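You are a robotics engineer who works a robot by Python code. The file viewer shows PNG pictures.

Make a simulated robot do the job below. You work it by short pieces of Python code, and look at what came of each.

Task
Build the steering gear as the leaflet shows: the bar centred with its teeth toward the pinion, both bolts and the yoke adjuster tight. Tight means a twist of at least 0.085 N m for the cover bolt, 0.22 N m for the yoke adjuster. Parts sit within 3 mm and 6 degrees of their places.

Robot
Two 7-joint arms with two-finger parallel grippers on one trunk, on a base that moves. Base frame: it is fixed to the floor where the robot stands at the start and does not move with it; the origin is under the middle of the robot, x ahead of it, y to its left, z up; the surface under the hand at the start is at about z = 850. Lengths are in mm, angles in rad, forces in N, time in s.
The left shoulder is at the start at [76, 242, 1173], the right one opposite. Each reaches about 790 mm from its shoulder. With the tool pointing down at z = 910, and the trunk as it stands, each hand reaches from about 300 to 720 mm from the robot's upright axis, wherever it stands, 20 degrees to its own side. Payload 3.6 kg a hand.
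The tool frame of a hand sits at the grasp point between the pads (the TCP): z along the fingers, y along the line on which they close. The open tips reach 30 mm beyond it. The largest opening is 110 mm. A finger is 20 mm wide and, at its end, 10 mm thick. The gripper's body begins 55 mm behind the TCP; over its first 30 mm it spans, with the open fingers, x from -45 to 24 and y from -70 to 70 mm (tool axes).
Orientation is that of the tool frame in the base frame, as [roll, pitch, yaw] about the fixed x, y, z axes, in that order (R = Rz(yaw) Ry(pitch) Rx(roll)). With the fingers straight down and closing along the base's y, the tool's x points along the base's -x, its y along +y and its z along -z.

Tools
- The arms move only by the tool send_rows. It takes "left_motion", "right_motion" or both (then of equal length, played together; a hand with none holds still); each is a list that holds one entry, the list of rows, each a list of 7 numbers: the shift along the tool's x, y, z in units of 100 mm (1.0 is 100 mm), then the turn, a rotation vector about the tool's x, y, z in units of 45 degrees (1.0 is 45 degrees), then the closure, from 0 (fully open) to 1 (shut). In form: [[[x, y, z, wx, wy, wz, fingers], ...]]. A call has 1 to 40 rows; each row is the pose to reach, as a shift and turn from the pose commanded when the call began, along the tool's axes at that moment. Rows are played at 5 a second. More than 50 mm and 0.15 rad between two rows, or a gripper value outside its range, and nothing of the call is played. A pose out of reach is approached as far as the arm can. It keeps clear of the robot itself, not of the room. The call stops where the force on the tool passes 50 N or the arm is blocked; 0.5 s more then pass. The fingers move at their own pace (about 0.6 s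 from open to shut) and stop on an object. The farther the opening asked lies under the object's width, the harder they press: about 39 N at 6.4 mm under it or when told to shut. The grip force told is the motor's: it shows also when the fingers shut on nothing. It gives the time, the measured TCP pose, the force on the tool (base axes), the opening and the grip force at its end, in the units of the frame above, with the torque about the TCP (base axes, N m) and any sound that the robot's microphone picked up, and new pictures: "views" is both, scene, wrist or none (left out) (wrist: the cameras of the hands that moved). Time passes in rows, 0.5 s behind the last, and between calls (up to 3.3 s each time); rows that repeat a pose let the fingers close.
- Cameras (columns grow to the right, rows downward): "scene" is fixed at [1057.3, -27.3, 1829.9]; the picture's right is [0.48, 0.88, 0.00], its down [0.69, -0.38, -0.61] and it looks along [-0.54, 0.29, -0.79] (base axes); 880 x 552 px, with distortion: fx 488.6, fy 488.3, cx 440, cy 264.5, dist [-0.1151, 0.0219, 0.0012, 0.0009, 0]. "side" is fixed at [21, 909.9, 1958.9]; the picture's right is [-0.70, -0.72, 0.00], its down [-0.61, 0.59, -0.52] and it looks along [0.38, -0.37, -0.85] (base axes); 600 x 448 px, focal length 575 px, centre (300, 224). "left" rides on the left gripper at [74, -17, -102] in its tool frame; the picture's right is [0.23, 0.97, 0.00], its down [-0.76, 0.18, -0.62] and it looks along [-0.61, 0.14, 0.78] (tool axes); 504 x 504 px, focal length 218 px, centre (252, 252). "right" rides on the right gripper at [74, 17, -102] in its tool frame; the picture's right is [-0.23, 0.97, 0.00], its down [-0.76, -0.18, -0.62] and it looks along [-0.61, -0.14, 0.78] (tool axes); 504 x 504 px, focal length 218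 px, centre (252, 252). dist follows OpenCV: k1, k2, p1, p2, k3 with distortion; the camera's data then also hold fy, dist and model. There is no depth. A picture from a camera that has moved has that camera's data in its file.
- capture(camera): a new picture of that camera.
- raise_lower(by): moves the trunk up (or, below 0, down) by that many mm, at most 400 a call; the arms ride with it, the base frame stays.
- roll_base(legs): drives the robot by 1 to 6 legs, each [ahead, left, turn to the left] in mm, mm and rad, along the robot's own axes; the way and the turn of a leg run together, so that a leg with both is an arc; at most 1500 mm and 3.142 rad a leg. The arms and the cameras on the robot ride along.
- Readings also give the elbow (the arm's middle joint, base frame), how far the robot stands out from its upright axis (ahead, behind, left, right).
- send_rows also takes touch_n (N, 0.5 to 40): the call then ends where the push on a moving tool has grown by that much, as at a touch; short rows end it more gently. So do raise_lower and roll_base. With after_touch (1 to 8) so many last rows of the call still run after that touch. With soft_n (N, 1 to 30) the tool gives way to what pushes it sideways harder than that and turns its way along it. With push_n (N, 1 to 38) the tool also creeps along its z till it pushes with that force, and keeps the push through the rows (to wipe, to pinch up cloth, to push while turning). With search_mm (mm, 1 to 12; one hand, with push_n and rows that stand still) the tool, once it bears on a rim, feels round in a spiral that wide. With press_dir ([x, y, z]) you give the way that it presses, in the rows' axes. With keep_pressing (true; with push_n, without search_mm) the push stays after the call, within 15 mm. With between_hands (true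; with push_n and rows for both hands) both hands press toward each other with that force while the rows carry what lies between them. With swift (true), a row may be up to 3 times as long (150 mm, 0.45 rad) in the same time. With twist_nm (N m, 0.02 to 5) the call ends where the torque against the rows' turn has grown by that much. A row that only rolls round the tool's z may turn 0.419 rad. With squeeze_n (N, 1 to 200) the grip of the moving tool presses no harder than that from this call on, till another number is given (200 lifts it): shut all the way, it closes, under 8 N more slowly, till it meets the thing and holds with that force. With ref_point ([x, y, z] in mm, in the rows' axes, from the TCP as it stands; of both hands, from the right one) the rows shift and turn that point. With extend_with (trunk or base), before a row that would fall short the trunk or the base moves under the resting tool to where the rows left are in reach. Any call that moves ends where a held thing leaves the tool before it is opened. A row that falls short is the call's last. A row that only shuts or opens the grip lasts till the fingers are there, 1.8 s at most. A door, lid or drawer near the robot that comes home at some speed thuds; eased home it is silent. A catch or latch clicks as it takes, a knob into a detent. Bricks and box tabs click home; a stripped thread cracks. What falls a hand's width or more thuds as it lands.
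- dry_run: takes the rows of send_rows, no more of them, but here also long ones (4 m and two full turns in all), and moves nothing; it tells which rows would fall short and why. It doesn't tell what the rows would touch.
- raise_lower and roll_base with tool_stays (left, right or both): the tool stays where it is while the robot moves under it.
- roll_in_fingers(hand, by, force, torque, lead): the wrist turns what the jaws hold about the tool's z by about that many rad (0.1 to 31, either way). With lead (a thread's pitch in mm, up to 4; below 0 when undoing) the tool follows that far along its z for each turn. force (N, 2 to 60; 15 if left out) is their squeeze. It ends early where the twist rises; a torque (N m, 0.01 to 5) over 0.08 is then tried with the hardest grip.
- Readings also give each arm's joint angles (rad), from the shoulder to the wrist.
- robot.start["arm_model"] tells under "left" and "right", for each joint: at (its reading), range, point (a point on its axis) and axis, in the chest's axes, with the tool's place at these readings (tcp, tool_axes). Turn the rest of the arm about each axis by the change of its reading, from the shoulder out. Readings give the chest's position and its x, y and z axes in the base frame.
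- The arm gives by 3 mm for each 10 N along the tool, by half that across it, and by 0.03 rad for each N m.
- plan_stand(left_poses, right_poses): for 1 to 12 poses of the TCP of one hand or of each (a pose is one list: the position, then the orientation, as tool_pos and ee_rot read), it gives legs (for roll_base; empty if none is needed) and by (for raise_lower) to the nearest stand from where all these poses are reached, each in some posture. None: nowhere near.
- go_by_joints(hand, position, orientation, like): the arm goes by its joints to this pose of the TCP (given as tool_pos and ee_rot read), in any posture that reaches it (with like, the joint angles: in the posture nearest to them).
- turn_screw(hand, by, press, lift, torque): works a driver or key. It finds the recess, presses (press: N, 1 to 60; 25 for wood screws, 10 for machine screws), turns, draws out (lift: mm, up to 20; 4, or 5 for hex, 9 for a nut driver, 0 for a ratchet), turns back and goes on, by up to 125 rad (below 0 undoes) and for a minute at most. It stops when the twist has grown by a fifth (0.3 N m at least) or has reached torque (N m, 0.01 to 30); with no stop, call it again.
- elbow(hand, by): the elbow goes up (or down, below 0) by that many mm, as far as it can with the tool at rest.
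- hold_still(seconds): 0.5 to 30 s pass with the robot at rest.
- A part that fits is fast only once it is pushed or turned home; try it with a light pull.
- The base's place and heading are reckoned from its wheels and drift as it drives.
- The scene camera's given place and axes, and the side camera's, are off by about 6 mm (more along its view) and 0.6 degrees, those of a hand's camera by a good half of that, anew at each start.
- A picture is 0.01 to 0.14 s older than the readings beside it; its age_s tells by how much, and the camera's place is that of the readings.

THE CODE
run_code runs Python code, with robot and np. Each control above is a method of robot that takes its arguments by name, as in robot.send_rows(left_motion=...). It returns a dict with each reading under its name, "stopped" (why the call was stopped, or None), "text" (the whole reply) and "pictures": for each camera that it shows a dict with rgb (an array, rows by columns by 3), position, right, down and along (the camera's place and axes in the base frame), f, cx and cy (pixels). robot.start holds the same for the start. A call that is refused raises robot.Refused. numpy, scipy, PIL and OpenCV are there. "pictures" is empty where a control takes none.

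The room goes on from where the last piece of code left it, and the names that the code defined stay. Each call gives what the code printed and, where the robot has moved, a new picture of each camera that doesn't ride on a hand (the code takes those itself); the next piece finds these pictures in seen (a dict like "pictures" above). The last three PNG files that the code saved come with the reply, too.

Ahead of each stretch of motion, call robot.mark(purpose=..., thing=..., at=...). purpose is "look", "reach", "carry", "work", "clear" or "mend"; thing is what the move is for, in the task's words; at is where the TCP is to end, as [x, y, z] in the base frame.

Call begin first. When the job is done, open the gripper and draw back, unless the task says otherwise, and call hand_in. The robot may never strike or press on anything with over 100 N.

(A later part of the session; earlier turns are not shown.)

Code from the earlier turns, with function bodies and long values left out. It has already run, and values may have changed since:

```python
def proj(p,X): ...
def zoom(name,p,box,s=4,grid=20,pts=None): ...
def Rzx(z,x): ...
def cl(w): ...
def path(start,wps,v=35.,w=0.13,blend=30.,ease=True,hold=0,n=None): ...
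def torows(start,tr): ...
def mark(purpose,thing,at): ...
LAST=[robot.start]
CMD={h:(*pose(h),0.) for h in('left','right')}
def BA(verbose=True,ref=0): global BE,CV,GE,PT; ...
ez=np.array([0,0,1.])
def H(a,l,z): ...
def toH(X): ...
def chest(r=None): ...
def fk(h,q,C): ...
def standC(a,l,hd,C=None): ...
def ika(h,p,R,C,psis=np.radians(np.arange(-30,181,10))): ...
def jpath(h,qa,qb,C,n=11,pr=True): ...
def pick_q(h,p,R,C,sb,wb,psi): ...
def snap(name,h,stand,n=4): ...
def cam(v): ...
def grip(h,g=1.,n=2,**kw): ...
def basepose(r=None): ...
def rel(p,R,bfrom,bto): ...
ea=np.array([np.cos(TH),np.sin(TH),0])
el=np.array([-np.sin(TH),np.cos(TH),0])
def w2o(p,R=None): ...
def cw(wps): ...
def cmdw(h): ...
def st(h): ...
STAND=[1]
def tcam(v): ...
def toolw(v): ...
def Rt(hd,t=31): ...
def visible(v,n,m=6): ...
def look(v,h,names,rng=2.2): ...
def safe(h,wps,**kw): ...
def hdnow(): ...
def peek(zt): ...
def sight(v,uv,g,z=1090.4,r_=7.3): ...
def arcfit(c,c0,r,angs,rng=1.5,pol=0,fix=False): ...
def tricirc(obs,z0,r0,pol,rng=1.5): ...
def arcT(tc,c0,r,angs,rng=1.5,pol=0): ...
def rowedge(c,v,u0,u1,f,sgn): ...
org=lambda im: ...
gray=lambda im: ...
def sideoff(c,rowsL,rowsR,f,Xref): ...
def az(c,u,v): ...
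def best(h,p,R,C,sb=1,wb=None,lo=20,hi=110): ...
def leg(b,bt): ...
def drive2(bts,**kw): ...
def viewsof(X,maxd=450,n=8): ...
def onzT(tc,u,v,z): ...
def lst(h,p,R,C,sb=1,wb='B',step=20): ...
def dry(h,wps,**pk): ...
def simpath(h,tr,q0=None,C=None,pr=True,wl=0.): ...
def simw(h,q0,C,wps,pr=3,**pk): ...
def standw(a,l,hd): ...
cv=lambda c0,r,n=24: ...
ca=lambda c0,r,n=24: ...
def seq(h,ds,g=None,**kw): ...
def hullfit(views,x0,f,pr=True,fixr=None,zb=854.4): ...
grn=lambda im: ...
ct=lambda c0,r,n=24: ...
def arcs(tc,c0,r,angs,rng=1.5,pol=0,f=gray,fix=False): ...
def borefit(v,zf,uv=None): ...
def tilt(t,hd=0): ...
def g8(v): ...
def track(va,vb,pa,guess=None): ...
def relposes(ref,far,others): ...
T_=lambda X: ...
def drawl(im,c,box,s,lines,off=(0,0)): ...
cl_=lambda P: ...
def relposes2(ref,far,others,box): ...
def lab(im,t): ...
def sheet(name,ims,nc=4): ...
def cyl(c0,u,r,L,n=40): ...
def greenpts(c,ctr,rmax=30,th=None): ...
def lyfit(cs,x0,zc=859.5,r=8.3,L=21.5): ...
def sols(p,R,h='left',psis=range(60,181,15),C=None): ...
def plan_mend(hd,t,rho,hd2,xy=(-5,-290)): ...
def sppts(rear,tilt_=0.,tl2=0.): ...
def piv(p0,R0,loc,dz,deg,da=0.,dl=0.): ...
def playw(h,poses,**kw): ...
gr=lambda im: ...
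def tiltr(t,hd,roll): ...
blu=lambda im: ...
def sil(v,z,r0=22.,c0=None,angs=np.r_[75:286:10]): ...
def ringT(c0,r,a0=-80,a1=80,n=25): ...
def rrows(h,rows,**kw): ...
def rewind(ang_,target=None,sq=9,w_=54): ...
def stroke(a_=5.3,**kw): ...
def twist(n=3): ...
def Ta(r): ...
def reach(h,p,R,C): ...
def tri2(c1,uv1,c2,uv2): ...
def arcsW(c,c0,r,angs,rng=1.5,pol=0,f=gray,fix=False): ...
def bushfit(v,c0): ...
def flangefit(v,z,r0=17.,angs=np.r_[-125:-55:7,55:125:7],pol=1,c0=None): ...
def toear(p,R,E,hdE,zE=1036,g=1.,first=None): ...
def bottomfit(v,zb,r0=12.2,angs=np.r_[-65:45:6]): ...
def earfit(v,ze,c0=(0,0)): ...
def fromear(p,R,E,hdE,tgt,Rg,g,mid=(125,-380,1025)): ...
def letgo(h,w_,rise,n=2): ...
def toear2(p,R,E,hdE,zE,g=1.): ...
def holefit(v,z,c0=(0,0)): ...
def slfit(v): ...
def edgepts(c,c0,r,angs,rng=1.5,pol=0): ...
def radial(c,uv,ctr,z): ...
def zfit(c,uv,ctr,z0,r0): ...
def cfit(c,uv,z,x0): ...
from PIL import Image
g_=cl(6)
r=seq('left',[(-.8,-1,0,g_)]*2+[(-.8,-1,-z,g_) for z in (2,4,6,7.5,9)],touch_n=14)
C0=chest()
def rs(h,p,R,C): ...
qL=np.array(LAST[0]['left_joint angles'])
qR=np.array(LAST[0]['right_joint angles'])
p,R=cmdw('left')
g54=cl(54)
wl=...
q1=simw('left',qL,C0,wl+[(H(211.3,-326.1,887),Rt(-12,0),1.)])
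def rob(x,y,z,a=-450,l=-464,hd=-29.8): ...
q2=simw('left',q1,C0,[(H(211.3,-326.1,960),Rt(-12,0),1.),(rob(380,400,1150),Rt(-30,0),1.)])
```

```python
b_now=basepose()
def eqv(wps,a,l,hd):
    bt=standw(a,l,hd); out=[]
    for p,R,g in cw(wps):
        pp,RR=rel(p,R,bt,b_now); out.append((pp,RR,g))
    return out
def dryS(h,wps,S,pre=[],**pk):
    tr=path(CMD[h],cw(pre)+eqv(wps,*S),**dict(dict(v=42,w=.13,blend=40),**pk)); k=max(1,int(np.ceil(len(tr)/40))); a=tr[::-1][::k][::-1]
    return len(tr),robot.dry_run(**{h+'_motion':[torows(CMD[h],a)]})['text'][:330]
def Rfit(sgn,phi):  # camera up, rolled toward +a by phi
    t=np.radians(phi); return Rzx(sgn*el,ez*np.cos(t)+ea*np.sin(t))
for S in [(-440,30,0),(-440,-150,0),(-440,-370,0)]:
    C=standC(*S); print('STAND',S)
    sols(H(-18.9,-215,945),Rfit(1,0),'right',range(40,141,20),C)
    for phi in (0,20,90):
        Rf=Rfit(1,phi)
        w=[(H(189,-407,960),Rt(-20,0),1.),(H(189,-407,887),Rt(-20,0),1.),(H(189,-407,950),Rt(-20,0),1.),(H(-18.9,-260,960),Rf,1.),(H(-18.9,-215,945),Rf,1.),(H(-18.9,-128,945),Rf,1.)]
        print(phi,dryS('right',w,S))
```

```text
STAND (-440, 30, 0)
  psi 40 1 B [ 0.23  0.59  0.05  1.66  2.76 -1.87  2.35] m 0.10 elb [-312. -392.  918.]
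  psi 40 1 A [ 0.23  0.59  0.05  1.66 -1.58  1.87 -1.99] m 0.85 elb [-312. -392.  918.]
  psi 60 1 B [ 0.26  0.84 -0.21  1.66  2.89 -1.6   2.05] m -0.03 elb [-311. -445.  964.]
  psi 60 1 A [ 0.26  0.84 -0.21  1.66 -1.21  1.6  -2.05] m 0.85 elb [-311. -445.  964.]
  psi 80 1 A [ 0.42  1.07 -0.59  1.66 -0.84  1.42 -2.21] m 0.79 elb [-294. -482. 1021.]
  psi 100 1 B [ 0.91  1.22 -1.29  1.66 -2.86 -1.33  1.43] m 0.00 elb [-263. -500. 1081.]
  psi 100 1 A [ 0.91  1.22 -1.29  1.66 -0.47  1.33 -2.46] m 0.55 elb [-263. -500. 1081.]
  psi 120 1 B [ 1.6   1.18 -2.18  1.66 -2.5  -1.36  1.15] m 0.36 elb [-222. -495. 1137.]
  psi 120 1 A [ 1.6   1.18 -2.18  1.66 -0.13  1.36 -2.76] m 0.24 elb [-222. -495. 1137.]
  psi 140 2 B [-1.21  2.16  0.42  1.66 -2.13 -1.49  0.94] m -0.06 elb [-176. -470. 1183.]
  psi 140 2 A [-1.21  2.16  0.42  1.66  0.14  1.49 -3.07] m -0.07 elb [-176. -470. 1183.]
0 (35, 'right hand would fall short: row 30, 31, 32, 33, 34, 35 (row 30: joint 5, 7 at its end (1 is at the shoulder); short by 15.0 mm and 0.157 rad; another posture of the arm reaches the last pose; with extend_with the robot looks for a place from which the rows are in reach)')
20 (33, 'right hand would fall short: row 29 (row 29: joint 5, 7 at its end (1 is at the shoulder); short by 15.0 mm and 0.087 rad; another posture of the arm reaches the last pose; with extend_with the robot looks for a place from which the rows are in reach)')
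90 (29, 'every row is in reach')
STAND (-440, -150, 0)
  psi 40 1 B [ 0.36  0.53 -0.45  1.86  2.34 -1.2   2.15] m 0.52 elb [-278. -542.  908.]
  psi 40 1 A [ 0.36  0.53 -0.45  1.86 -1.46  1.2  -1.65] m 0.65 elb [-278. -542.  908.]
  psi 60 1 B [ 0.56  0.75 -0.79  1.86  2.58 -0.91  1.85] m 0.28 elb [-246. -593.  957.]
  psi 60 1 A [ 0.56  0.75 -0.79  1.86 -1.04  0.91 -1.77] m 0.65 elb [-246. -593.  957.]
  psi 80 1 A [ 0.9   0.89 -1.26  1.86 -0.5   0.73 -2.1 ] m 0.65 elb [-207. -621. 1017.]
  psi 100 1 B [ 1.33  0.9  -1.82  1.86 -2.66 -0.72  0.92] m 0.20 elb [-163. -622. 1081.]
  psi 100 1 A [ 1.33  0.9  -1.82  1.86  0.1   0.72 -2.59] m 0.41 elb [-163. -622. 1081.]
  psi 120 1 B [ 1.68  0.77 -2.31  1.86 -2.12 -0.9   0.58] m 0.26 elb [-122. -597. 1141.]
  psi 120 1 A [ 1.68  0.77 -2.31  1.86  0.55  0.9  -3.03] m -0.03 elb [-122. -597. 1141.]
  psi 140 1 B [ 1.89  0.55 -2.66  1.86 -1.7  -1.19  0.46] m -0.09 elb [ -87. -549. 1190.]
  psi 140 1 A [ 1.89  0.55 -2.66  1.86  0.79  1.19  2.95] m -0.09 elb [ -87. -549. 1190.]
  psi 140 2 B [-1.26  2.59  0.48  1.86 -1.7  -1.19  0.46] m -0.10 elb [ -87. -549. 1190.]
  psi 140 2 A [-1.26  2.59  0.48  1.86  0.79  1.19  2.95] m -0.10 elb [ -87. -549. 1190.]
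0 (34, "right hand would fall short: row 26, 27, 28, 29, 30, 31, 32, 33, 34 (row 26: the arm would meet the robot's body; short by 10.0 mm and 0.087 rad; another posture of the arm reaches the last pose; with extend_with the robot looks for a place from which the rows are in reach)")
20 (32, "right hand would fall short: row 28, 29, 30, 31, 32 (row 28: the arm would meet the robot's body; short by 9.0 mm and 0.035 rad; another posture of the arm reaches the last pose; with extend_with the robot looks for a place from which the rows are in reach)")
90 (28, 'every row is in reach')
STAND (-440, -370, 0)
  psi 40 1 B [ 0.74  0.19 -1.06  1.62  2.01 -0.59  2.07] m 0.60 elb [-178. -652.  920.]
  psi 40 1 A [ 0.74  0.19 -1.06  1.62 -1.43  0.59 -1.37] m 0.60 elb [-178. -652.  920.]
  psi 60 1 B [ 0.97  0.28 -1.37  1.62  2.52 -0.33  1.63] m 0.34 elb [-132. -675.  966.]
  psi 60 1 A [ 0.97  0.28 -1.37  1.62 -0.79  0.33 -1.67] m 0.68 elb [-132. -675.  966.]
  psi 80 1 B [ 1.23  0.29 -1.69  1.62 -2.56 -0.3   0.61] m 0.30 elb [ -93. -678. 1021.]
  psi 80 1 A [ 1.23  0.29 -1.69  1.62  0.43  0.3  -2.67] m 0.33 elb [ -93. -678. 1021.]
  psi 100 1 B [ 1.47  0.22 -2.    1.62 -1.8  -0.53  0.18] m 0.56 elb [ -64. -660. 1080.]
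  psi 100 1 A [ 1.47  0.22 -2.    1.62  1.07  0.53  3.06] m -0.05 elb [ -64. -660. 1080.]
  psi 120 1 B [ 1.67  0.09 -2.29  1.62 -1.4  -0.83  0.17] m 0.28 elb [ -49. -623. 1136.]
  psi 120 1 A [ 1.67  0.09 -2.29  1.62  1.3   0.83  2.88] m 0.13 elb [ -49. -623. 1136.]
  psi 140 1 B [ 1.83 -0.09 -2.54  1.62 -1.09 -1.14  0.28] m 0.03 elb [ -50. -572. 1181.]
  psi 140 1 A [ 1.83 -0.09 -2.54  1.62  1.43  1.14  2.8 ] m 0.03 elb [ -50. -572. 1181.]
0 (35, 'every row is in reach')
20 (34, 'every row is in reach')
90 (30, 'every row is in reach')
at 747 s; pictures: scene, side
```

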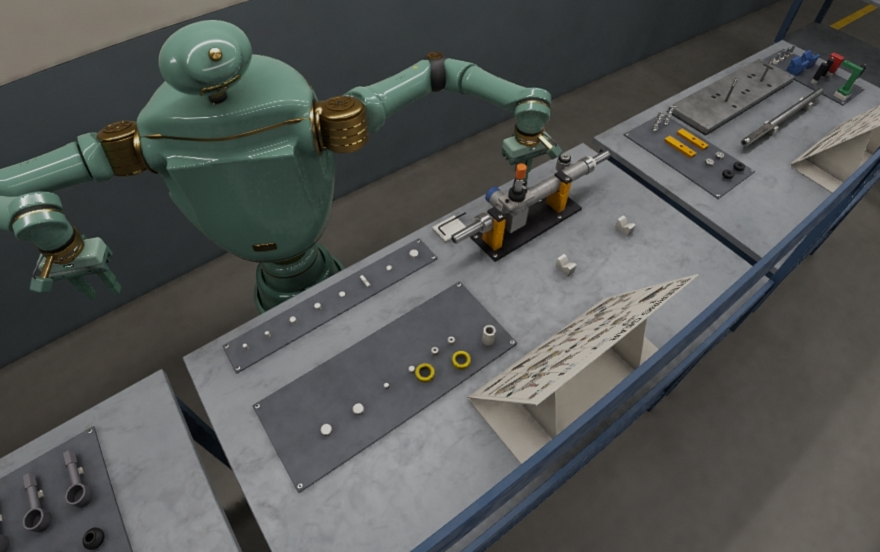

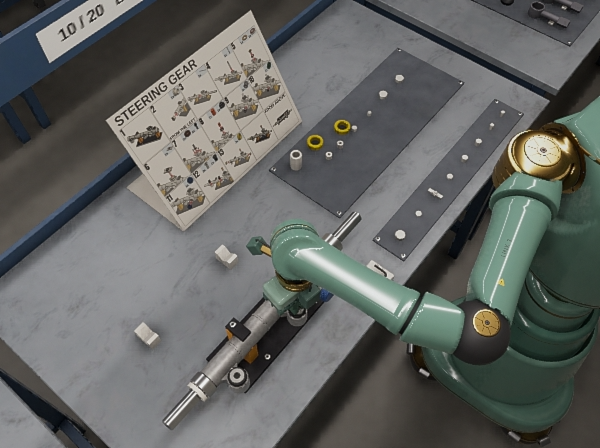

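```python
mark('reach','yellow ring',H(211.3,-326.1,887))
r=safe('left',wl,v=42,w=.13,blend=40)
v='L212'; c=look(v,'left',['pg1','pg2','pg3','pg4','tA','tB','tC','tD','p1','p2','p3','p4','p5'])
Image.fromarray(c['rgb']).resize((1008,1008),Image.BICUBIC).save('a.png')
print({k:toH(PT[k]).round(1) for k in PT})
```

```text
t 751.6 stopped: None
  left [651.4 243.8 921.4] F [0.4, 0.2, -0.1] mean None T [-0.01, 0.0, 0.04] w 53.8 gf 0.0 q [1.522, 1.129, -1.543, 1.471, -2.155, 1.702, 0.126]
   H cmd [ 211.3 -326.1  920. ] meas [ 212.16 -327.11  921.4 ] F(a,l,z) [ 0.42  0.15 -0.1 ] T [-0.01  0.    0.04]
L212 reg [ 0.2  -0.14 -0.27  0.02 -0.02  0.02] {'pg1': 0.1, 'pg2': 0.1} tool [ 212.15 -326.83  920.5 ]
{'b1': array([ 160.6, -314.7,  875.3]), 'b2': array([ 160.3, -359.3,  875.2]), 'barR': array([ 160.6, -138.7,  885. ]), 'bb1': array([  70.8, -686.1,  892.3]), 'bb2': array([ 212.1, -636.4,  892.5]), 'bear': array([ 121.9, -588.5,  865.1]), 'blue': array([ 108.9, -246.8,  873.8]), 'bush': array([  88.7, -383.7,  883.1]), 'clL': array([  8.1, 175. , 975. ]), 'clR': array([  7.9, -54.5, 975.1]), 'cv1': array([  93.2, -523. ,  863.8]), 'cv2': array([ 133.1, -478.1,  863.9]), 'cvb': array([ 113.2, -500.7,  870.5]), 'dust': array([ 147.5, -659.4,  877.7]), 'ear1': array([-60.7,  75.4, 959.7]), 'ear2': array([-60.2, 238.3, 959.4]), 'fA': array([-50.7, -74.5, 860.6]), 'fB': array([ 29.3, 154.9, 861.3]), 'fC': array([-50.5, 154.2, 860.8]), 'fD': array([ 28.7, -74.5, 860.8]), 'hL': array([ -0.3,  30.5, 992. ]), 'hR': array([ -0.1, -29.6, 991.9]), 'orange': array([  93.3, -301. ,  884.4]), 'p1': array([ -97.1, -238.9,  865. ]), 'p2': array([ -97. , -314.2,  860.9]), 'p3': array([ -97.6, -449. ,  860.3]), 'p4': array([ -97.9, -514.1,  868. ]), 'p5': array([ -98. , -578.8,  868.2]), 'pb':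 array([  0.2,   0.2, 991.9]), 'pg1': array([ 164.9, -489.1,  864.2]), 'pg2': array([ 165. , -424.3,  864.3]), 'pg3': array([ 174.7, -564.2,  864.5]), 'pg4': array([ 174.6, -639. ,  864.2]), 'pin': array([ 205.3, -244.4, 1036.1]), 'sA': array([  44.2, -203.2,  856.6]), 'sB': array([ 241.4, -203.5,  856.6]), 'sC': array([  43.8, -734.8,  856.6]), 'sD': array([ 240.9, -735.3,  856.1]), 'seal': array([ 199.4, -579.3,  864.6]), 'sl1': array([ -97.3, -699.2,  894.9]), 'sl2': array([ -97.3, -644.5,  894.9]), 'spring': array([  73.7, -615.9,  870.8]), 'tA': array([ -63.2, -203.2,  856.9]), 'tB': array([-129.9, -203.3,  856.7]), 'tC': array([ -64.3, -734.7,  856.6]), 'tD': array([-131.3, -734.6,  856.7]), 'washer': array([ -97.7, -383.9,  866. ]), 'y1': array([ 211.2, -326. ,  868.1]), 'y2': array([ 189.4, -406.7,  868.1]), 'yoke': array([ 216.5, -710.4,  883.1])}
at 752 s; pictures: scene, side, a.png
```

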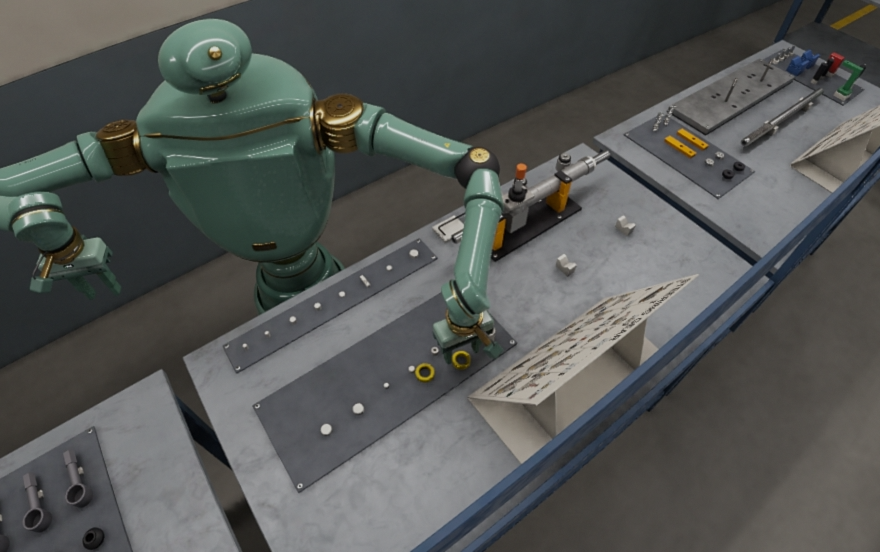

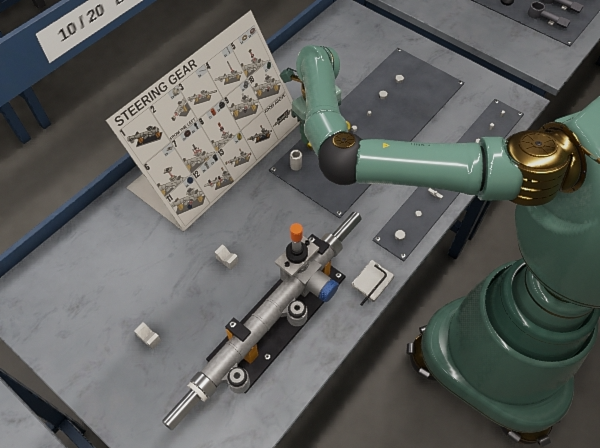

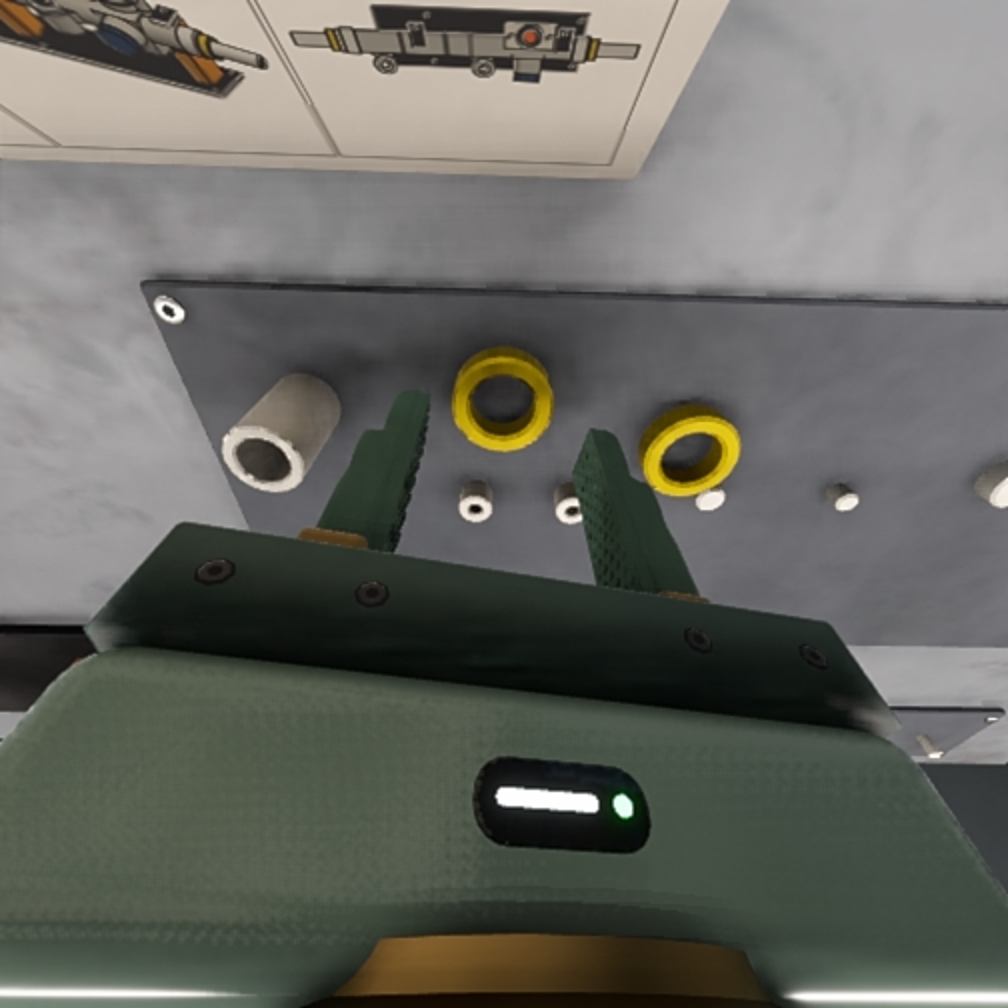

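```python
yel=lambda im:(im[...,0]+im[...,1])/2-im[...,2]
pt,Rr=toolw(v); tc=tcam(v); zt=pt[2]-868.1
c0=Rr.T@(PT['y1']-pt); print('pred',c0)
a=arcs(tc,np.r_[c0[:2],zt],20,np.r_[95:266:8],1.5,-1,f=yel); print('outer top near',a)
b=arcs(tc,np.r_[c0[:2],zt],13,np.r_[-70:71:8],1.5,1,f=yel); print('inner top',b)
d=arcs(tc,np.r_[c0[:2],zt+13.3],20,np.r_[-70:71:8],1.5,-1,f=yel); print('outer bottom',d)
pts=np.r_[proj(tc,ringT(a[0],a[1],0,360,40)),proj(tc,ringT(b[0],b[1],0,360,30)),proj(tc,ringT(d[0],d[1],-80,80,20))]
zoom('a.png',c,(215,163,290,238),s=12,grid=0,pts=pts)
zoom('b.png',c,(135,0,335,50),s=7,grid=0)
```

```text
pred [-1.05 -0.58 52.4 ]
outer top near (array([-1.01, -0.59, 52.4 ]), np.float64(19.5), np.float64(0.09))
inner top (array([-0.67, -0.59, 52.4 ]), np.float64(13.15), np.float64(0.26))
outer bottom (array([-1.69, -0.65, 65.7 ]), np.float64(19.74), np.float64(0.21))
at 752 s; pictures: a.png, b.png
```

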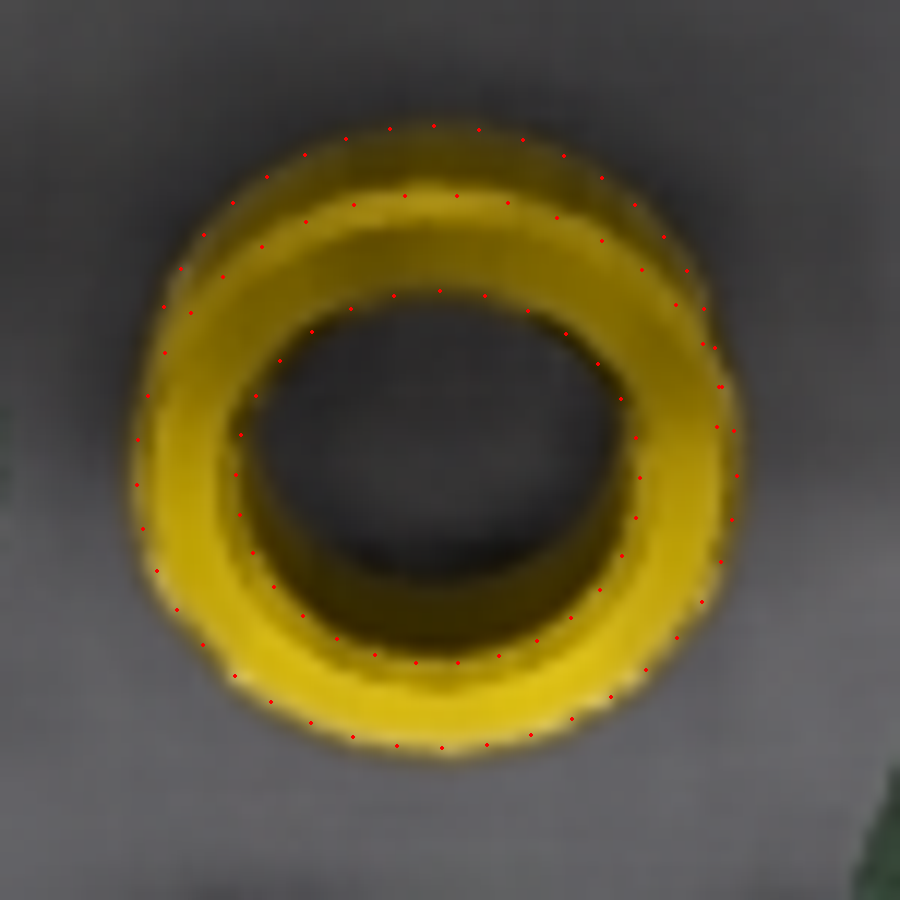

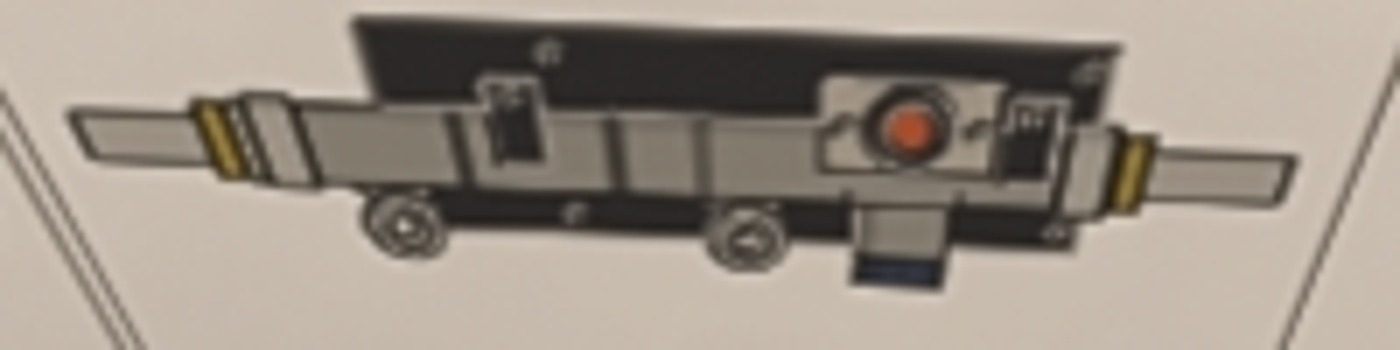

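```python
ds=[(-.4,.7,-z) for z in (5,14,24,30,32.3)]
r=seq('left',ds,touch_n=5)
if not r['stopped']:
    r=grip('left',1.,n=3,squeeze_n=24); st('left')
v='L213'; c=look(v,'left',['pg1','pg2'])
zoom('a.png',c,(192,160,314,270),s=8,grid=0)
```

```text
t 753.3 stopped: None
  left [650.3 245.7 889. ] F [0.1, -0.2, -0.2] mean None T [-0.01, -0.03, 0.03] w 53.8 gf 0.0 q [1.449, 1.112, -1.538, 1.44, -2.143, 1.616, 0.152]
   H cmd [ 210.9 -325.4  887.7] meas [ 211.26 -325.11  889.  ] F(a,l,z) [ 0.08 -0.21 -0.2 ] T [-0.01 -0.03  0.03]
t 754.7 stopped: None
  left [650.3 246.  889.1] F [0.3, 1.1, 0.5] mean [-0.06, 0.03, 0.12] T [0.01, -0.03, -0.02] w 38.0 gf 22.6 q [1.445, 1.115, -1.536, 1.445, -2.143, 1.609, 0.157]
   H cmd [ 210.9 -325.4  887.7] meas [ 211.29 -324.81  889.1 ] F(a,l,z) [0.43 1.06 0.5 ] T [ 0.01 -0.03 -0.02]
L213 reg [-0.9   0.73 -0.37  0.07  0.03 -0.08] {'pg1': 0.1, 'pg2': 0.0} tool [ 211.63 -325.28  889.31]
at 755 s; pictures: scene, side, a.png
```

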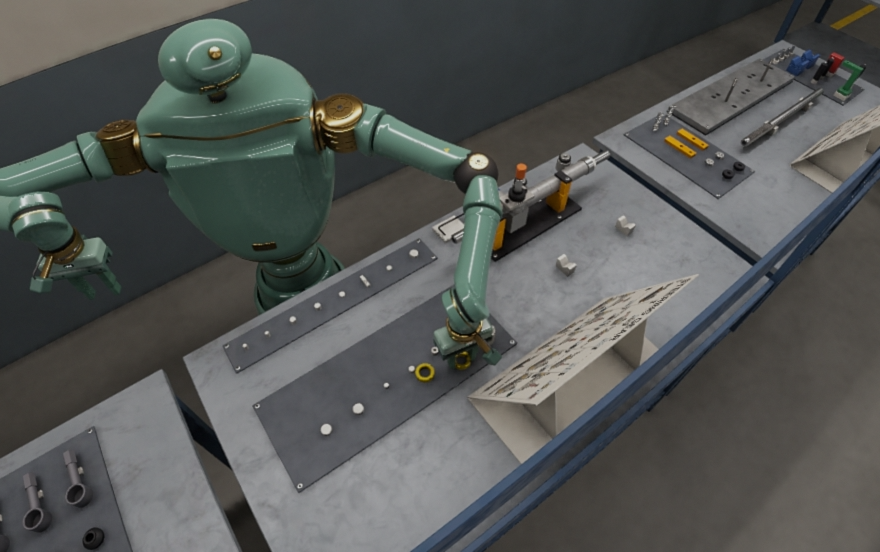

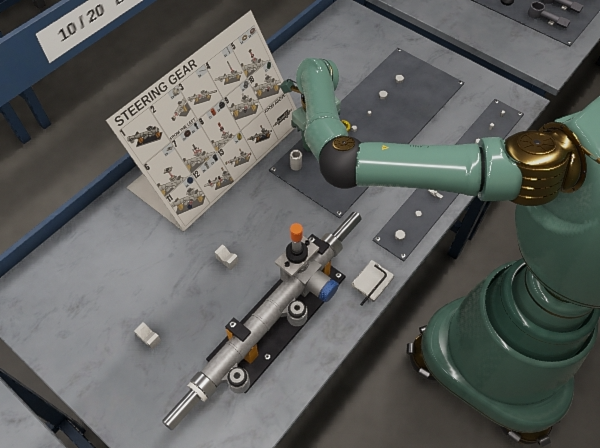

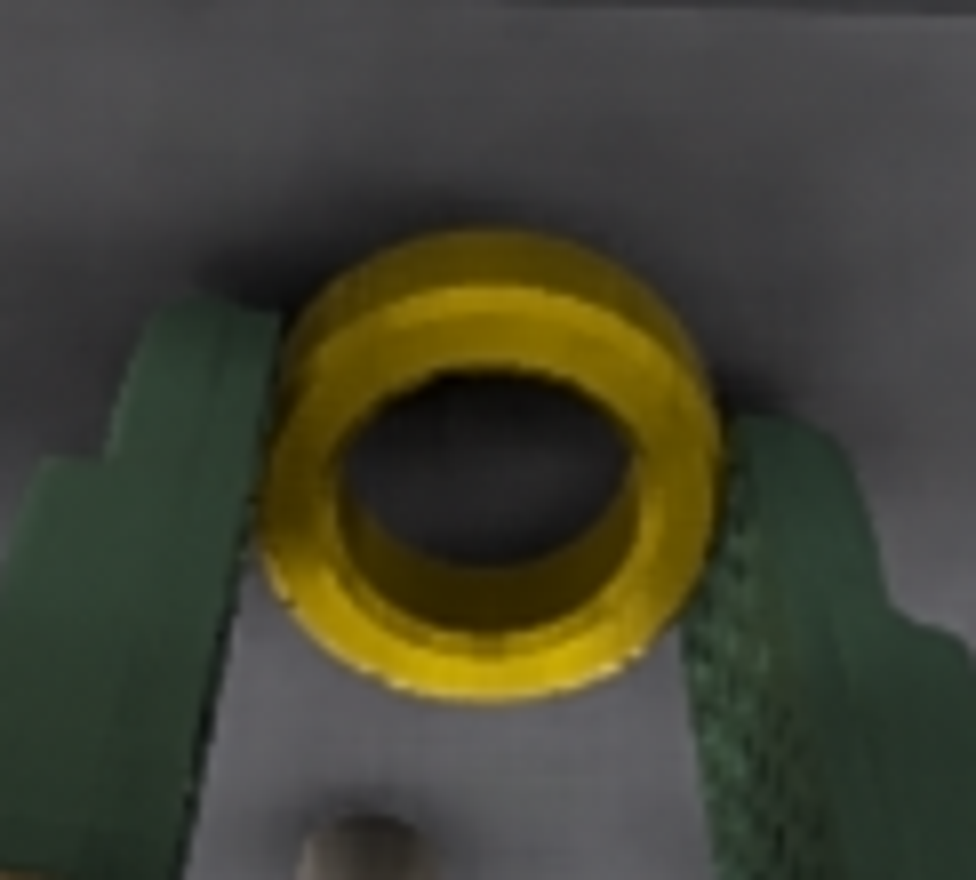

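```python
def ringfit(v,zt=21.,h_=13.5):
    tc=tcam(v); a=arcs(tc,np.array([0,.3,zt]),19.5,np.r_[130:231:6],2.,-1,f=yel,fix=True); a=arcs(tc,a[0],19.5,np.r_[130:231:6],.8,-1,f=yel,fix=True)
    b=arcs(tc,a[0],13.1,np.r_[-60:61:8],1.5,1,f=yel,fix=True)
    d=arcs(tc,np.r_[a[0][:2],zt+h_],19.7,np.r_[-60:51:8],1.5,-1,f=yel,fix=True)
    return a[0],b[0],d[0]
print(ringfit('L213',21.1))
p,R=cmdw('left'); qL=np.array(LAST[0]['left_joint angles']); C0=chest()
for pk_,hd_,t_ in [((320,330,1120),-30,0),((330,400,1100),-30,0),((340,380,1110),-45,0)]:
    pre=[(p+50*ez,R,1.),(rob(*pk_),Rt(hd_,t_),1.)]
    print(pk_,dry('left',pre,v=42,w=.13,blend=40)); q2=simw('left',qL,C0,pre)
    for S in [(-440,60,0),(-440,130,0),(-440,200,0),(-440,300,0)]:
        for phi in (0,20):
            w=[(H(-18.9,450,990),Rfit(-1,phi),1.),(H(-18.9,418,945),Rfit(-1,phi),1.),(H(-18.9,338,945),Rfit(-1,phi),1.)]
            print('  ',S,phi,dryS('left',w,S,pre)[1][:120])
```

```text
(array([-0.09,  0.26, 21.1 ]), array([ 0.12,  0.4 , 21.1 ]), array([-0.8 ,  0.48, 34.6 ]))
(320, 330, 1120) (10, 'every row is in reach')
10 margins [0.99 1.16 1.03 0.17 0.66 0.48 2.86] end [ 1.98  1.4  -1.36  2.35 -2.09  2.38  0.09] elb [ -50.  -69. 1215.]
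   (-440, 60, 0) 0 every row is in reach
   (-440, 60, 0) 20 every row is in reach
   (-440, 130, 0) 0 every row is in reach
   (-440, 130, 0) 20 every row is in reach
   (-440, 200, 0) 0 every row is in reach
   (-440, 200, 0) 20 every row is in reach
   (-440, 300, 0) 0 every row is in reach
   (-440, 300, 0) 20 every row is in reach
(330, 400, 1100) (9, 'every row is in reach')
9 margins [1.05 1.   1.03 0.28 0.64 0.48 2.79] end [ 1.92  1.56 -1.39  2.23 -2.22  2.38 -0.22] elb [ -87.  -37. 1199.]
   (-440, 60, 0) 0 every row is in reach
   (-440, 60, 0) 20 every row is in reach
   (-440, 130, 0) 0 every row is in reach
   (-440, 130, 0) 20 every row is in reach
   (-440, 200, 0) 0 every row is in reach
   (-440, 200, 0) 20 every row is in reach
   (-440, 300, 0) 0 every row is in reach
   (-440, 300, 0) 20 every row is in reach
(340, 380, 1110) (10, 'every row is in reach')
10 margins [0.99 1.08 1.02 0.29 0.65 0.47 2.59] end [ 1.98  1.48 -1.43  2.22 -2.2   2.39 -0.41] elb [ -68.  -52. 1206.]
   (-440, 60, 0) 0 every row is in reach
   (-440, 60, 0) 20 every row is in reach
   (-440, 130, 0) 0 every row is in reach
   (-440, 130, 0) 20 every row is in reach
   (-440, 200, 0) 0 every row is in reach
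   (-440, 200, 0) 20 every row is in reach
   (-440, 300, 0) 0 every row is in reach
   (-440, 300, 0) 20 every row is in reach
at 755 s; pictures: scene, side
```

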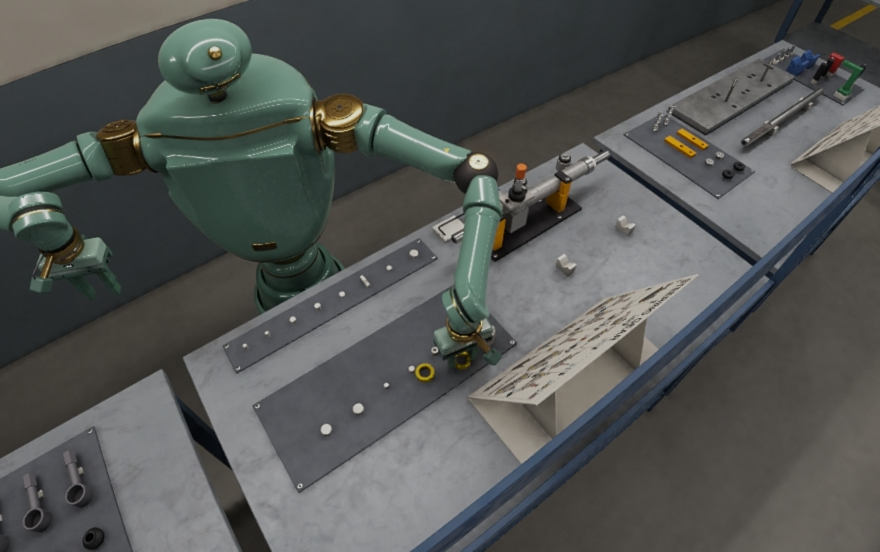

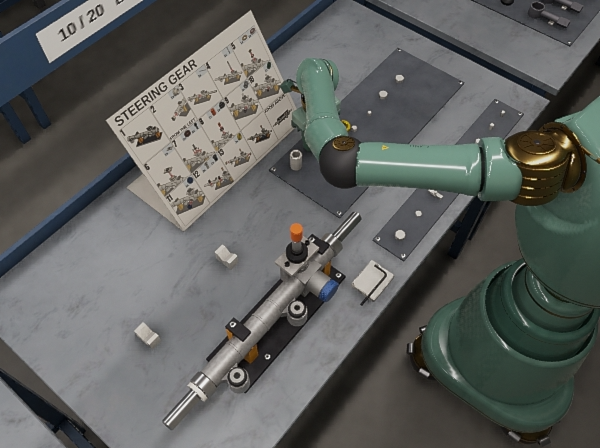

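```python
pre=[(p+50*ez,R,1.),(rob(320,375,1145),Rt(-30,0),1.)]
q2=simw('left',qL,C0,pre)
print(dryS('left',[(H(-18.9,450,990),Rfit(-1,0),1.),(H(-18.9,418,945),Rfit(-1,0),1.),(H(-18.9,338,945),Rfit(-1,0),1.)],(-440,130,0),pre))
mark('carry','yellow ring',rob(320,375,1145))
r=safe('left',pre,v=40,w=.13,blend=40)
# choose the stand for the right ring
qR=np.array(LAST[0]['right_joint angles'])
for S in [(-440,-370,0),(-440,-330,0),(-440,-290,0),(-440,-250,0)]:
    for phi in (0,15):
        Rf=Rfit(1,phi)
        w=[(H(189,-407,960),Rt(10,0),1.),(H(189,-407,887),Rt(10,0),1.),(H(189,-407,960),Rt(10,0),1.),(H(-18.9,-260,965),Rf,1.),(H(-18.9,-215,945),Rf,1.),(H(-18.9,-128,945),Rf,1.)]
        print(S,phi,dryS('right',w,S)[1][:200])
```

```text
10 margins [0.9  1.09 1.03 0.28 0.62 0.27 2.76] end [ 2.07  1.48 -1.38  2.24 -2.24  2.59 -0.24] elb [ -70.  -51. 1213.]
(30, 'every row is in reach')
t 757.4 stopped: None
  left [ 452.6  255.8 1147.5] F [-0.9, -0.2, 0.4] mean None T [0.01, -0.07, 0.0] w 38.0 gf 23.4 q [2.03, 1.482, -1.326, 2.229, -2.253, 2.609, -0.257]
   H cmd [  14.05 -297.62 1145.  ] meas [  15.54 -295.41 1147.5 ] F(a,l,z) [-0.92 -0.09  0.4 ] T [ 0.   -0.07  0.  ]
(-440, -370, 0) 0 every row is in reach
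(-440, -370, 0) 15 every row is in reach
(-440, -330, 0) 0 every row is in reach
(-440, -330, 0) 15 right hand would fall short: row 25, 26, 27, 28, 29, 30, 31, 32 (row 25: joint 7 at its end (1 is at the shoulder); short by 17.0 mm and 0.14 rad; another posture of the arm reaches the last pose; wit
(-440, -290, 0) 0 right hand would fall short: row 23 (row 23: joint 7 at its end (1 is at the shoulder); short by 5.0 mm and 0.052 rad; another posture of the arm reaches the last pose; with extend_with the robot look
(-440, -290, 0) 15 right hand would fall short: row 23, 24, 25, 26, 27, 28, 29, 30, 31 (row 23: joint 7 at its end (1 is at the shoulder); short by 4.0 mm and 0.035 rad; another posture of the arm reaches the last pose;
(-440, -250, 0) 0 right hand would fall short: row 23, 24, 25, 26, 27, 28, 29, 30, 31, 32 (row 23: joint 7 at its end (1 is at the shoulder); short by 15.0 mm and 0.122 rad; another posture of the arm reaches the last 
(-440, -250, 0) 15 right hand would fall short: row 24, 25, 26, 27, 28, 29, 30, 31 (row 24: the arm would meet the robot's body; short by 11.0 mm and 0.087 rad; another posture of the arm reaches the last pose; with ext
at 757 s; pictures: scene, side
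```

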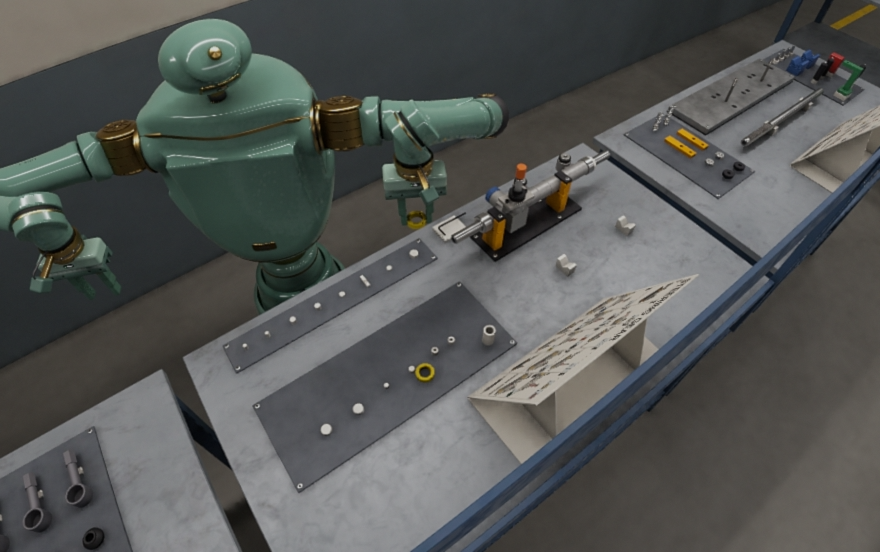

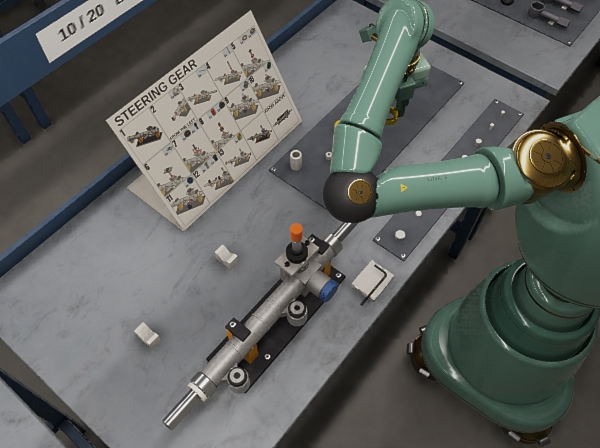

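```python
np.set_printoptions(linewidth=200)
for S,phi in [((-440,-370,0),0),((-440,-370,0),90),((-440,30,0),90)]:
    C=standC(*S); Rf=Rfit(1,phi); print(S,phi)
    hdp=10 if S[1]<-200 else -15
    r1=simw('right',qR,C,[(H(189,-407,960),Rt(hdp,0),1.),(H(189,-407,887),Rt(hdp,0),1.)])
    p0,R0=fk('right',r1,C)[:2]
    tr=path((p0,R0,1.),cw([(H(189,-407,960),Rt(hdp,0),1.),(H(-18.9,-260,965),Rf,1.),(H(-18.9,-215,945),Rf,1.),(H(-18.9,-128,945),Rf,1.)]),v=42,w=.13,blend=40)
    qs=simpath('right',tr,r1,C,pr=False)
    for q_,t_ in list(zip(qs,tr))[::2]: print('   ',np.round(q_,2),toH(fk('right',q_,C)[2][3]).round())
```

```text
(-440, -370, 0) 0
12 margins [1.03 0.35 1.09 0.33 0.28 0.7  0.95] end [ 1.5  -0.05 -1.42  0.64  1.87 -1.8  -2.05] elb [ -57. -573. 1108.]
    [ 1.52 -0.04 -1.41  0.66  1.88 -1.82 -2.03] [ -55. -576. 1113.]
    [ 1.6   0.03 -1.39  0.83  1.99 -1.94 -1.88] [ -50. -596. 1137.]
    [ 1.53  0.2  -1.33  1.22  1.85 -1.75 -1.92] [ -53. -651. 1119.]
    [ 1.43  0.31 -1.27  1.5   1.67 -1.56 -2.01] [ -66. -686. 1091.]
    [ 1.3   0.38 -1.21  1.69  1.5  -1.36 -2.15] [ -83. -708. 1059.]
    [ 1.17  0.43 -1.15  1.81  1.36 -1.14 -2.35] [-104. -722. 1026.]
    [ 1.04  0.45 -1.12  1.88  1.28 -0.9  -2.63] [-126. -728.  997.]
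    [ 0.95  0.45 -1.13  1.88  1.34 -0.65 -3.01] [-143. -729.  977.]
    [ 0.88  0.42 -1.14  1.84  1.68 -0.49 -3.63] [-156. -720.  959.]
    [ 0.72  0.28 -1.01  1.72  2.   -0.63 -4.14] [-183. -678.  922.]
    [ 0.75  0.05 -1.06  1.49  1.94 -0.59 -4.2 ] [-175. -606.  920.]
    [ 0.77 -0.07 -1.07  1.36  1.93 -0.57 -4.24] [-172. -568.  927.]
(-440, -370, 0) 90
12 margins [1.03 0.35 1.09 0.33 0.28 0.7  0.95] end [ 1.5  -0.05 -1.42  0.64  1.87 -1.8  -2.05] elb [ -57. -573. 1108.]
    [ 1.52 -0.04 -1.41  0.66  1.88 -1.82 -2.03] [ -55. -576. 1112.]
    [ 1.6   0.02 -1.39  0.81  2.   -1.95 -1.88] [ -50. -593. 1138.]
    [ 1.53  0.17 -1.3   1.1   2.03 -1.8  -1.82] [ -53. -642. 1119.]
    [ 1.41  0.28 -1.2   1.33  1.99 -1.6  -1.82] [ -65. -676. 1086.]
    [ 1.25  0.34 -1.11  1.51  1.92 -1.39 -1.86] [ -85. -697. 1046.]
    [ 1.07  0.37 -1.02  1.65  1.85 -1.18 -1.95] [-113. -705. 1002.]
    [ 0.87  0.34 -0.93  1.73  1.82 -0.98 -2.1 ] [-149. -699.  956.]
    [ 0.66  0.26 -0.86  1.76  1.87 -0.84 -2.36] [-194. -676.  913.]
    [ 0.61  0.08 -0.88  1.6   1.85 -0.78 -2.52] [-207. -619.  899.]
    [ 0.66 -0.11 -0.91  1.39  1.79 -0.73 -2.59] [-198. -558.  911.]
(-440, 30, 0) 90
12 margins [1.03 1.06 1.1  0.33 0.27 0.69 0.68] end [ 1.48  0.66 -1.34  0.67  1.93 -1.76 -2.32] elb [-102. -384. 1114.]
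    [ 1.49  0.67 -1.34  0.69  1.95 -1.79 -2.3 ] [-103. -387. 1118.]
    [ 1.58  0.75 -1.34  0.85  2.05 -1.94 -2.14] [-115. -408. 1142.]
    [ 1.51  0.9  -1.25  1.04  2.24 -1.89 -2.16] [-147. -443. 1134.]
    [ 1.39  1.03 -1.17  1.21  2.42 -1.78 -2.24] [-184. -470. 1122.]
    [ 1.24  1.14 -1.09  1.34  2.61 -1.65 -2.39] [-217. -489. 1111.]
    [ 1.07  1.22 -1.03  1.44  2.83 -1.53 -2.59] [-247. -500. 1103.]
    [ 0.89  1.26 -0.99  1.52  3.08 -1.47 -2.82] [-269. -506. 1095.]
    [ 0.73  1.26 -0.95  1.58  3.33 -1.49 -3.04] [-282. -506. 1083.]
    [ 0.68  1.17 -0.97  1.68  3.28 -1.32 -3.16] [-275. -494. 1056.]
    [ 0.71  1.06 -1.01  1.78  3.12 -1.08 -3.18] [-256. -477. 1033.]
at 757 s; pictures: none, as the robot has not moved
```

```python
for S in [(-440,-370,0),(-440,-290,0),(-440,-150,0),(-440,30,0)]:
    C=standC(*S); print(S); hdp=10 if S[1]<-200 else -15
    r1=simw('right',qR,C,[(H(189,-407,960),Rt(hdp,0),1.),(H(189,-407,887),Rt(hdp,0),1.),(H(189,-407,945),Rt(hdp,0),1.)])
    po,Ro=w2o(H(-18.9,-235,952),Rfit(1,0))
    qb=pick_q('right',po,Ro,C,1,'A',75); print(np.round(qb,2))
    print(jpath('right',r1,qb,C,n=9))
```

```text
(-440, -370, 0)
14 margins [1.03 0.37 1.09 0.33 0.28 0.7  1.  ] end [ 1.59 -0.01 -1.39  0.73  1.98 -1.94 -1.94] elb [ -51. -584. 1136.]
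[ 1.16  0.36 -1.58  1.68  0.03  0.27 -2.31]
   0.0 tcpH [ 183. -414.  945.] z [-0.  0. -1.] wrist [ 183. -414. 1135.] dev 0
   0.1 tcpH [ 204. -402.  921.] z [ 0.18  0.07 -0.98] wrist [ 168. -412. 1107.] dev 34
   0.2 tcpH [ 220. -384.  905.] z [ 0.35  0.18 -0.92] wrist [ 150. -410. 1079.] dev 62
   0.4 tcpH [ 226. -358.  898.] z [ 0.48  0.33 -0.81] wrist [ 128. -410. 1053.] dev 84
   0.5 tcpH [ 217. -326.  901.] z [ 0.54  0.51 -0.67] wrist [ 103. -411. 1027.] dev 99
   0.6 tcpH [ 187. -292.  910.] z [ 0.51  0.7  -0.5 ] wrist [  75. -413. 1004.] dev 102
   0.8 tcpH [ 136. -262.  923.] z [ 0.38  0.87 -0.32] wrist [  44. -416.  983.] dev 88
   0.9 tcpH [  64. -241.  937.] z [ 0.17  0.97 -0.15] wrist [  10. -421.  966.] dev 54
   1.0 tcpH [ -21. -238.  952.] z [-0.1  1.  -0. ] wrist [ -25. -427.  952.] dev 0
(np.float64(101.65329645092208), np.float64(898.47829597398))
(-440, -290, 0)
13 margins [1.03 0.62 1.1  0.33 0.28 0.7  1.01] end [ 1.57  0.23 -1.37  0.97  2.   -1.97 -1.93] elb [ -53. -581. 1129.]
[ 1.06  0.59 -1.47  1.81 -0.33  0.4  -2.06]
   0.0 tcpH [ 183. -414.  945.] z [-0.  0. -1.] wrist [ 183. -414. 1135.] dev 0
   0.1 tcpH [ 207. -407.  919.] z [ 0.2   0.06 -0.98] wrist [ 167. -414. 1104.] dev 36
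   0.2 tcpH [ 228. -393.  904.] z [ 0.41  0.16 -0.9 ] wrist [ 147. -414. 1075.] dev 64
   0.4 tcpH [ 239. -370.  902.] z [ 0.57  0.31 -0.77] wrist [ 125. -415. 1048.] dev 83
   0.5 tcpH [ 232. -339.  910.] z [ 0.64  0.49 -0.59] wrist [  99. -416. 1022.] dev 95
   0.6 tcpH [ 201. -302.  924.] z [ 0.61  0.69 -0.4 ] wrist [  71. -418. 1000.] dev 99
   0.8 tcpH [ 147. -268.  938.] z [ 0.46  0.86 -0.22] wrist [  41. -420.  980.] dev 87
   0.9 tcpH [  70. -244.  948.] z [ 0.21  0.97 -0.08] wrist [   9. -424.  964.] dev 54
   1.0 tcpH [ -21. -238.  952.] z [-0.1  1.  -0. ] wrist [ -25. -427.  952.] dev 0
(np.float64(98.98916240321928), np.float64(902.0867690014147))
(-440, -150, 0)
12 margins [1.03 0.93 1.09 0.34 0.28 0.69 1.23] end [ 1.58  0.54 -1.41  1.08  2.05 -1.93 -1.71] elb [ -81. -533. 1136.]
[ 0.75  0.9  -1.05  1.88 -0.69  0.82 -1.97]
   0.0 tcpH [ 183. -414.  945.] z [ 0.  0. -1.] wrist [ 183. -414. 1135.] dev 0
   0.1 tcpH [ 212. -411.  913.] z [ 0.24  0.05 -0.97] wrist [ 166. -414. 1097.] dev 43
   0.2 tcpH [ 240. -402.  899.] z [ 0.49  0.13 -0.86] wrist [ 144. -415. 1063.] dev 74
   0.4 tcpH [ 256. -384.  905.] z [ 0.69  0.26 -0.68] wrist [ 120. -417. 1034.] dev 88
   0.5 tcpH [ 251. -354.  923.] z [ 0.78  0.44 -0.45] wrist [  94. -419. 1009.] dev 93
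   0.6 tcpH [ 218. -316.  946.] z [ 0.73  0.65 -0.22] wrist [  66. -421.  988.] dev 97
   0.8 tcpH [ 158. -277.  962.] z [ 0.54  0.84 -0.05] wrist [  36. -423.  972.] dev 88
   0.9 tcpH [  74. -248.  965.] z [0.25 0.97 0.03] wrist [   6. -425.  960.] dev 56
   1.0 tcpH [ -21. -237.  952.] z [-0.1  1.  -0. ] wrist [ -25. -427.  952.] dev 0
(np.float64(97.23060173751259), np.float64(899.3267753735926))
(-440, 30, 0)
13 margins [1.03 1.08 1.1  0.33 0.28 0.69 0.73] end [ 1.57  0.7  -1.34  0.75  2.01 -1.91 -2.2 ] elb [-106. -396. 1139.]
[ 0.33  1.03 -0.42  1.63 -0.95  1.53 -2.17]
   0.0 tcpH [ 183. -414.  945.] z [ 0.  0. -1.] wrist [ 183. -414. 1135.] dev 0
   0.1 tcpH [ 221. -424.  903.] z [ 0.28 -0.04 -0.96] wrist [ 168. -410. 1085.] dev 57
   0.2 tcpH [ 256. -432.  890.] z [ 0.59 -0.05 -0.81] wrist [ 147. -409. 1043.] dev 93
   0.4 tcpH [ 279. -426.  904.] z [ 0.83  0.02 -0.56] wrist [ 122. -410. 1010.] dev 105
   0.5 tcpH [ 277. -398.  936.] z [ 0.95  0.2  -0.26] wrist [  93. -413.  984.] dev 95
   0.6 tcpH [ 242. -351.  967.] z [0.89 0.46 0.  ] wrist [  64. -417.  966.] dev 89
   0.8 tcpH [ 174. -296.  981.] z [0.65 0.74 0.14] wrist [  34. -422.  955.] dev 90
   0.9 tcpH [  82. -253.  974.] z [0.3  0.95 0.12] wrist [   4. -425.  951.] dev 60
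   1.0 tcpH [ -21. -237.  952.] z [-0.1  1.  -0. ] wrist [ -25. -427.  952.] dev 0
(np.float64(104.60926335040146), np.float64(889.5274727480999))
at 757 s; pictures: none, as the robot has not moved
```

```python
mark('reach','yellow ring',H(-60,-530,1100))
r=drive2([standw(-440,-270,0)])
STAND[0]=7; BE[7]=BE[6].copy()
st('left'); st('right')
c=snap('L214','left',7); c2=snap('R102','right',7)
ims=[]
for v in ('L214','R102'):
    ns=[n for n in ['fA','fB','fC','fD','clL','clR','sA','sB','sC','sD','tA','tB','tC','tD','p1','p2','p3','p4','p5','pg1','pg2','pg3','pg4','y2'] if visible(v,n)]
    print(v,ns); ims.append(zoom(None,cam(v),(0,0,504,330),s=2,grid=0,pts=proj(cam(v),np.array([PT[n] for n in ns]))))
sheet('a.png',ims,1)
```

```text
left cmd-meas [ 1.35 -4.75 -3.4 ] 0.0108
right cmd-meas [-1.52 -1.54 -1.17] 0.0035
t 759.6 stopped: None
  left [ 282.2  642.6 1148.4] F [1.0, 0.1, -0.2] mean None T [0.02, -0.03, -0.02] w 38.0 gf 22.9 q [2.03, 1.482, -1.326, 2.227, -2.253, 2.609, -0.257]
  right [ 400.9   17.2 1100.6] F [0.6, 0.6, -0.9] mean None T [-0.02, 0.0, -0.01] w 41.7 gf 0.1 q [1.953, 1.084, -1.471, 2.204, 2.608, -2.175, -1.307]
base [ -0.9  239.5    0.09] H [-439.89 -259.97    0.  ] -1.6787882847964266
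   H cmd [-115.51  105.98 1147.8 ] meas [-115.56  106.42 1148.4 ] F(a,l,z) [ 1.   -0.02 -0.2 ] T [ 0.02 -0.03 -0.02]
   H cmd [ -61.29 -529.07 1099.43] meas [ -59.62 -527.68 1100.6 ] F(a,l,z) [ 0.67  0.52 -0.9 ] T [-0.02  0.   -0.01]
L214 ['fA', 'fC', 'fD', 'clR', 'sA', 'tA', 'tB', 'p1', 'p2']
R102 ['sC', 'tA', 'tB', 'tC', 'tD', 'p1', 'p2', 'p3', 'p4', 'p5']
at 760 s; pictures: scene, side, a.png
```

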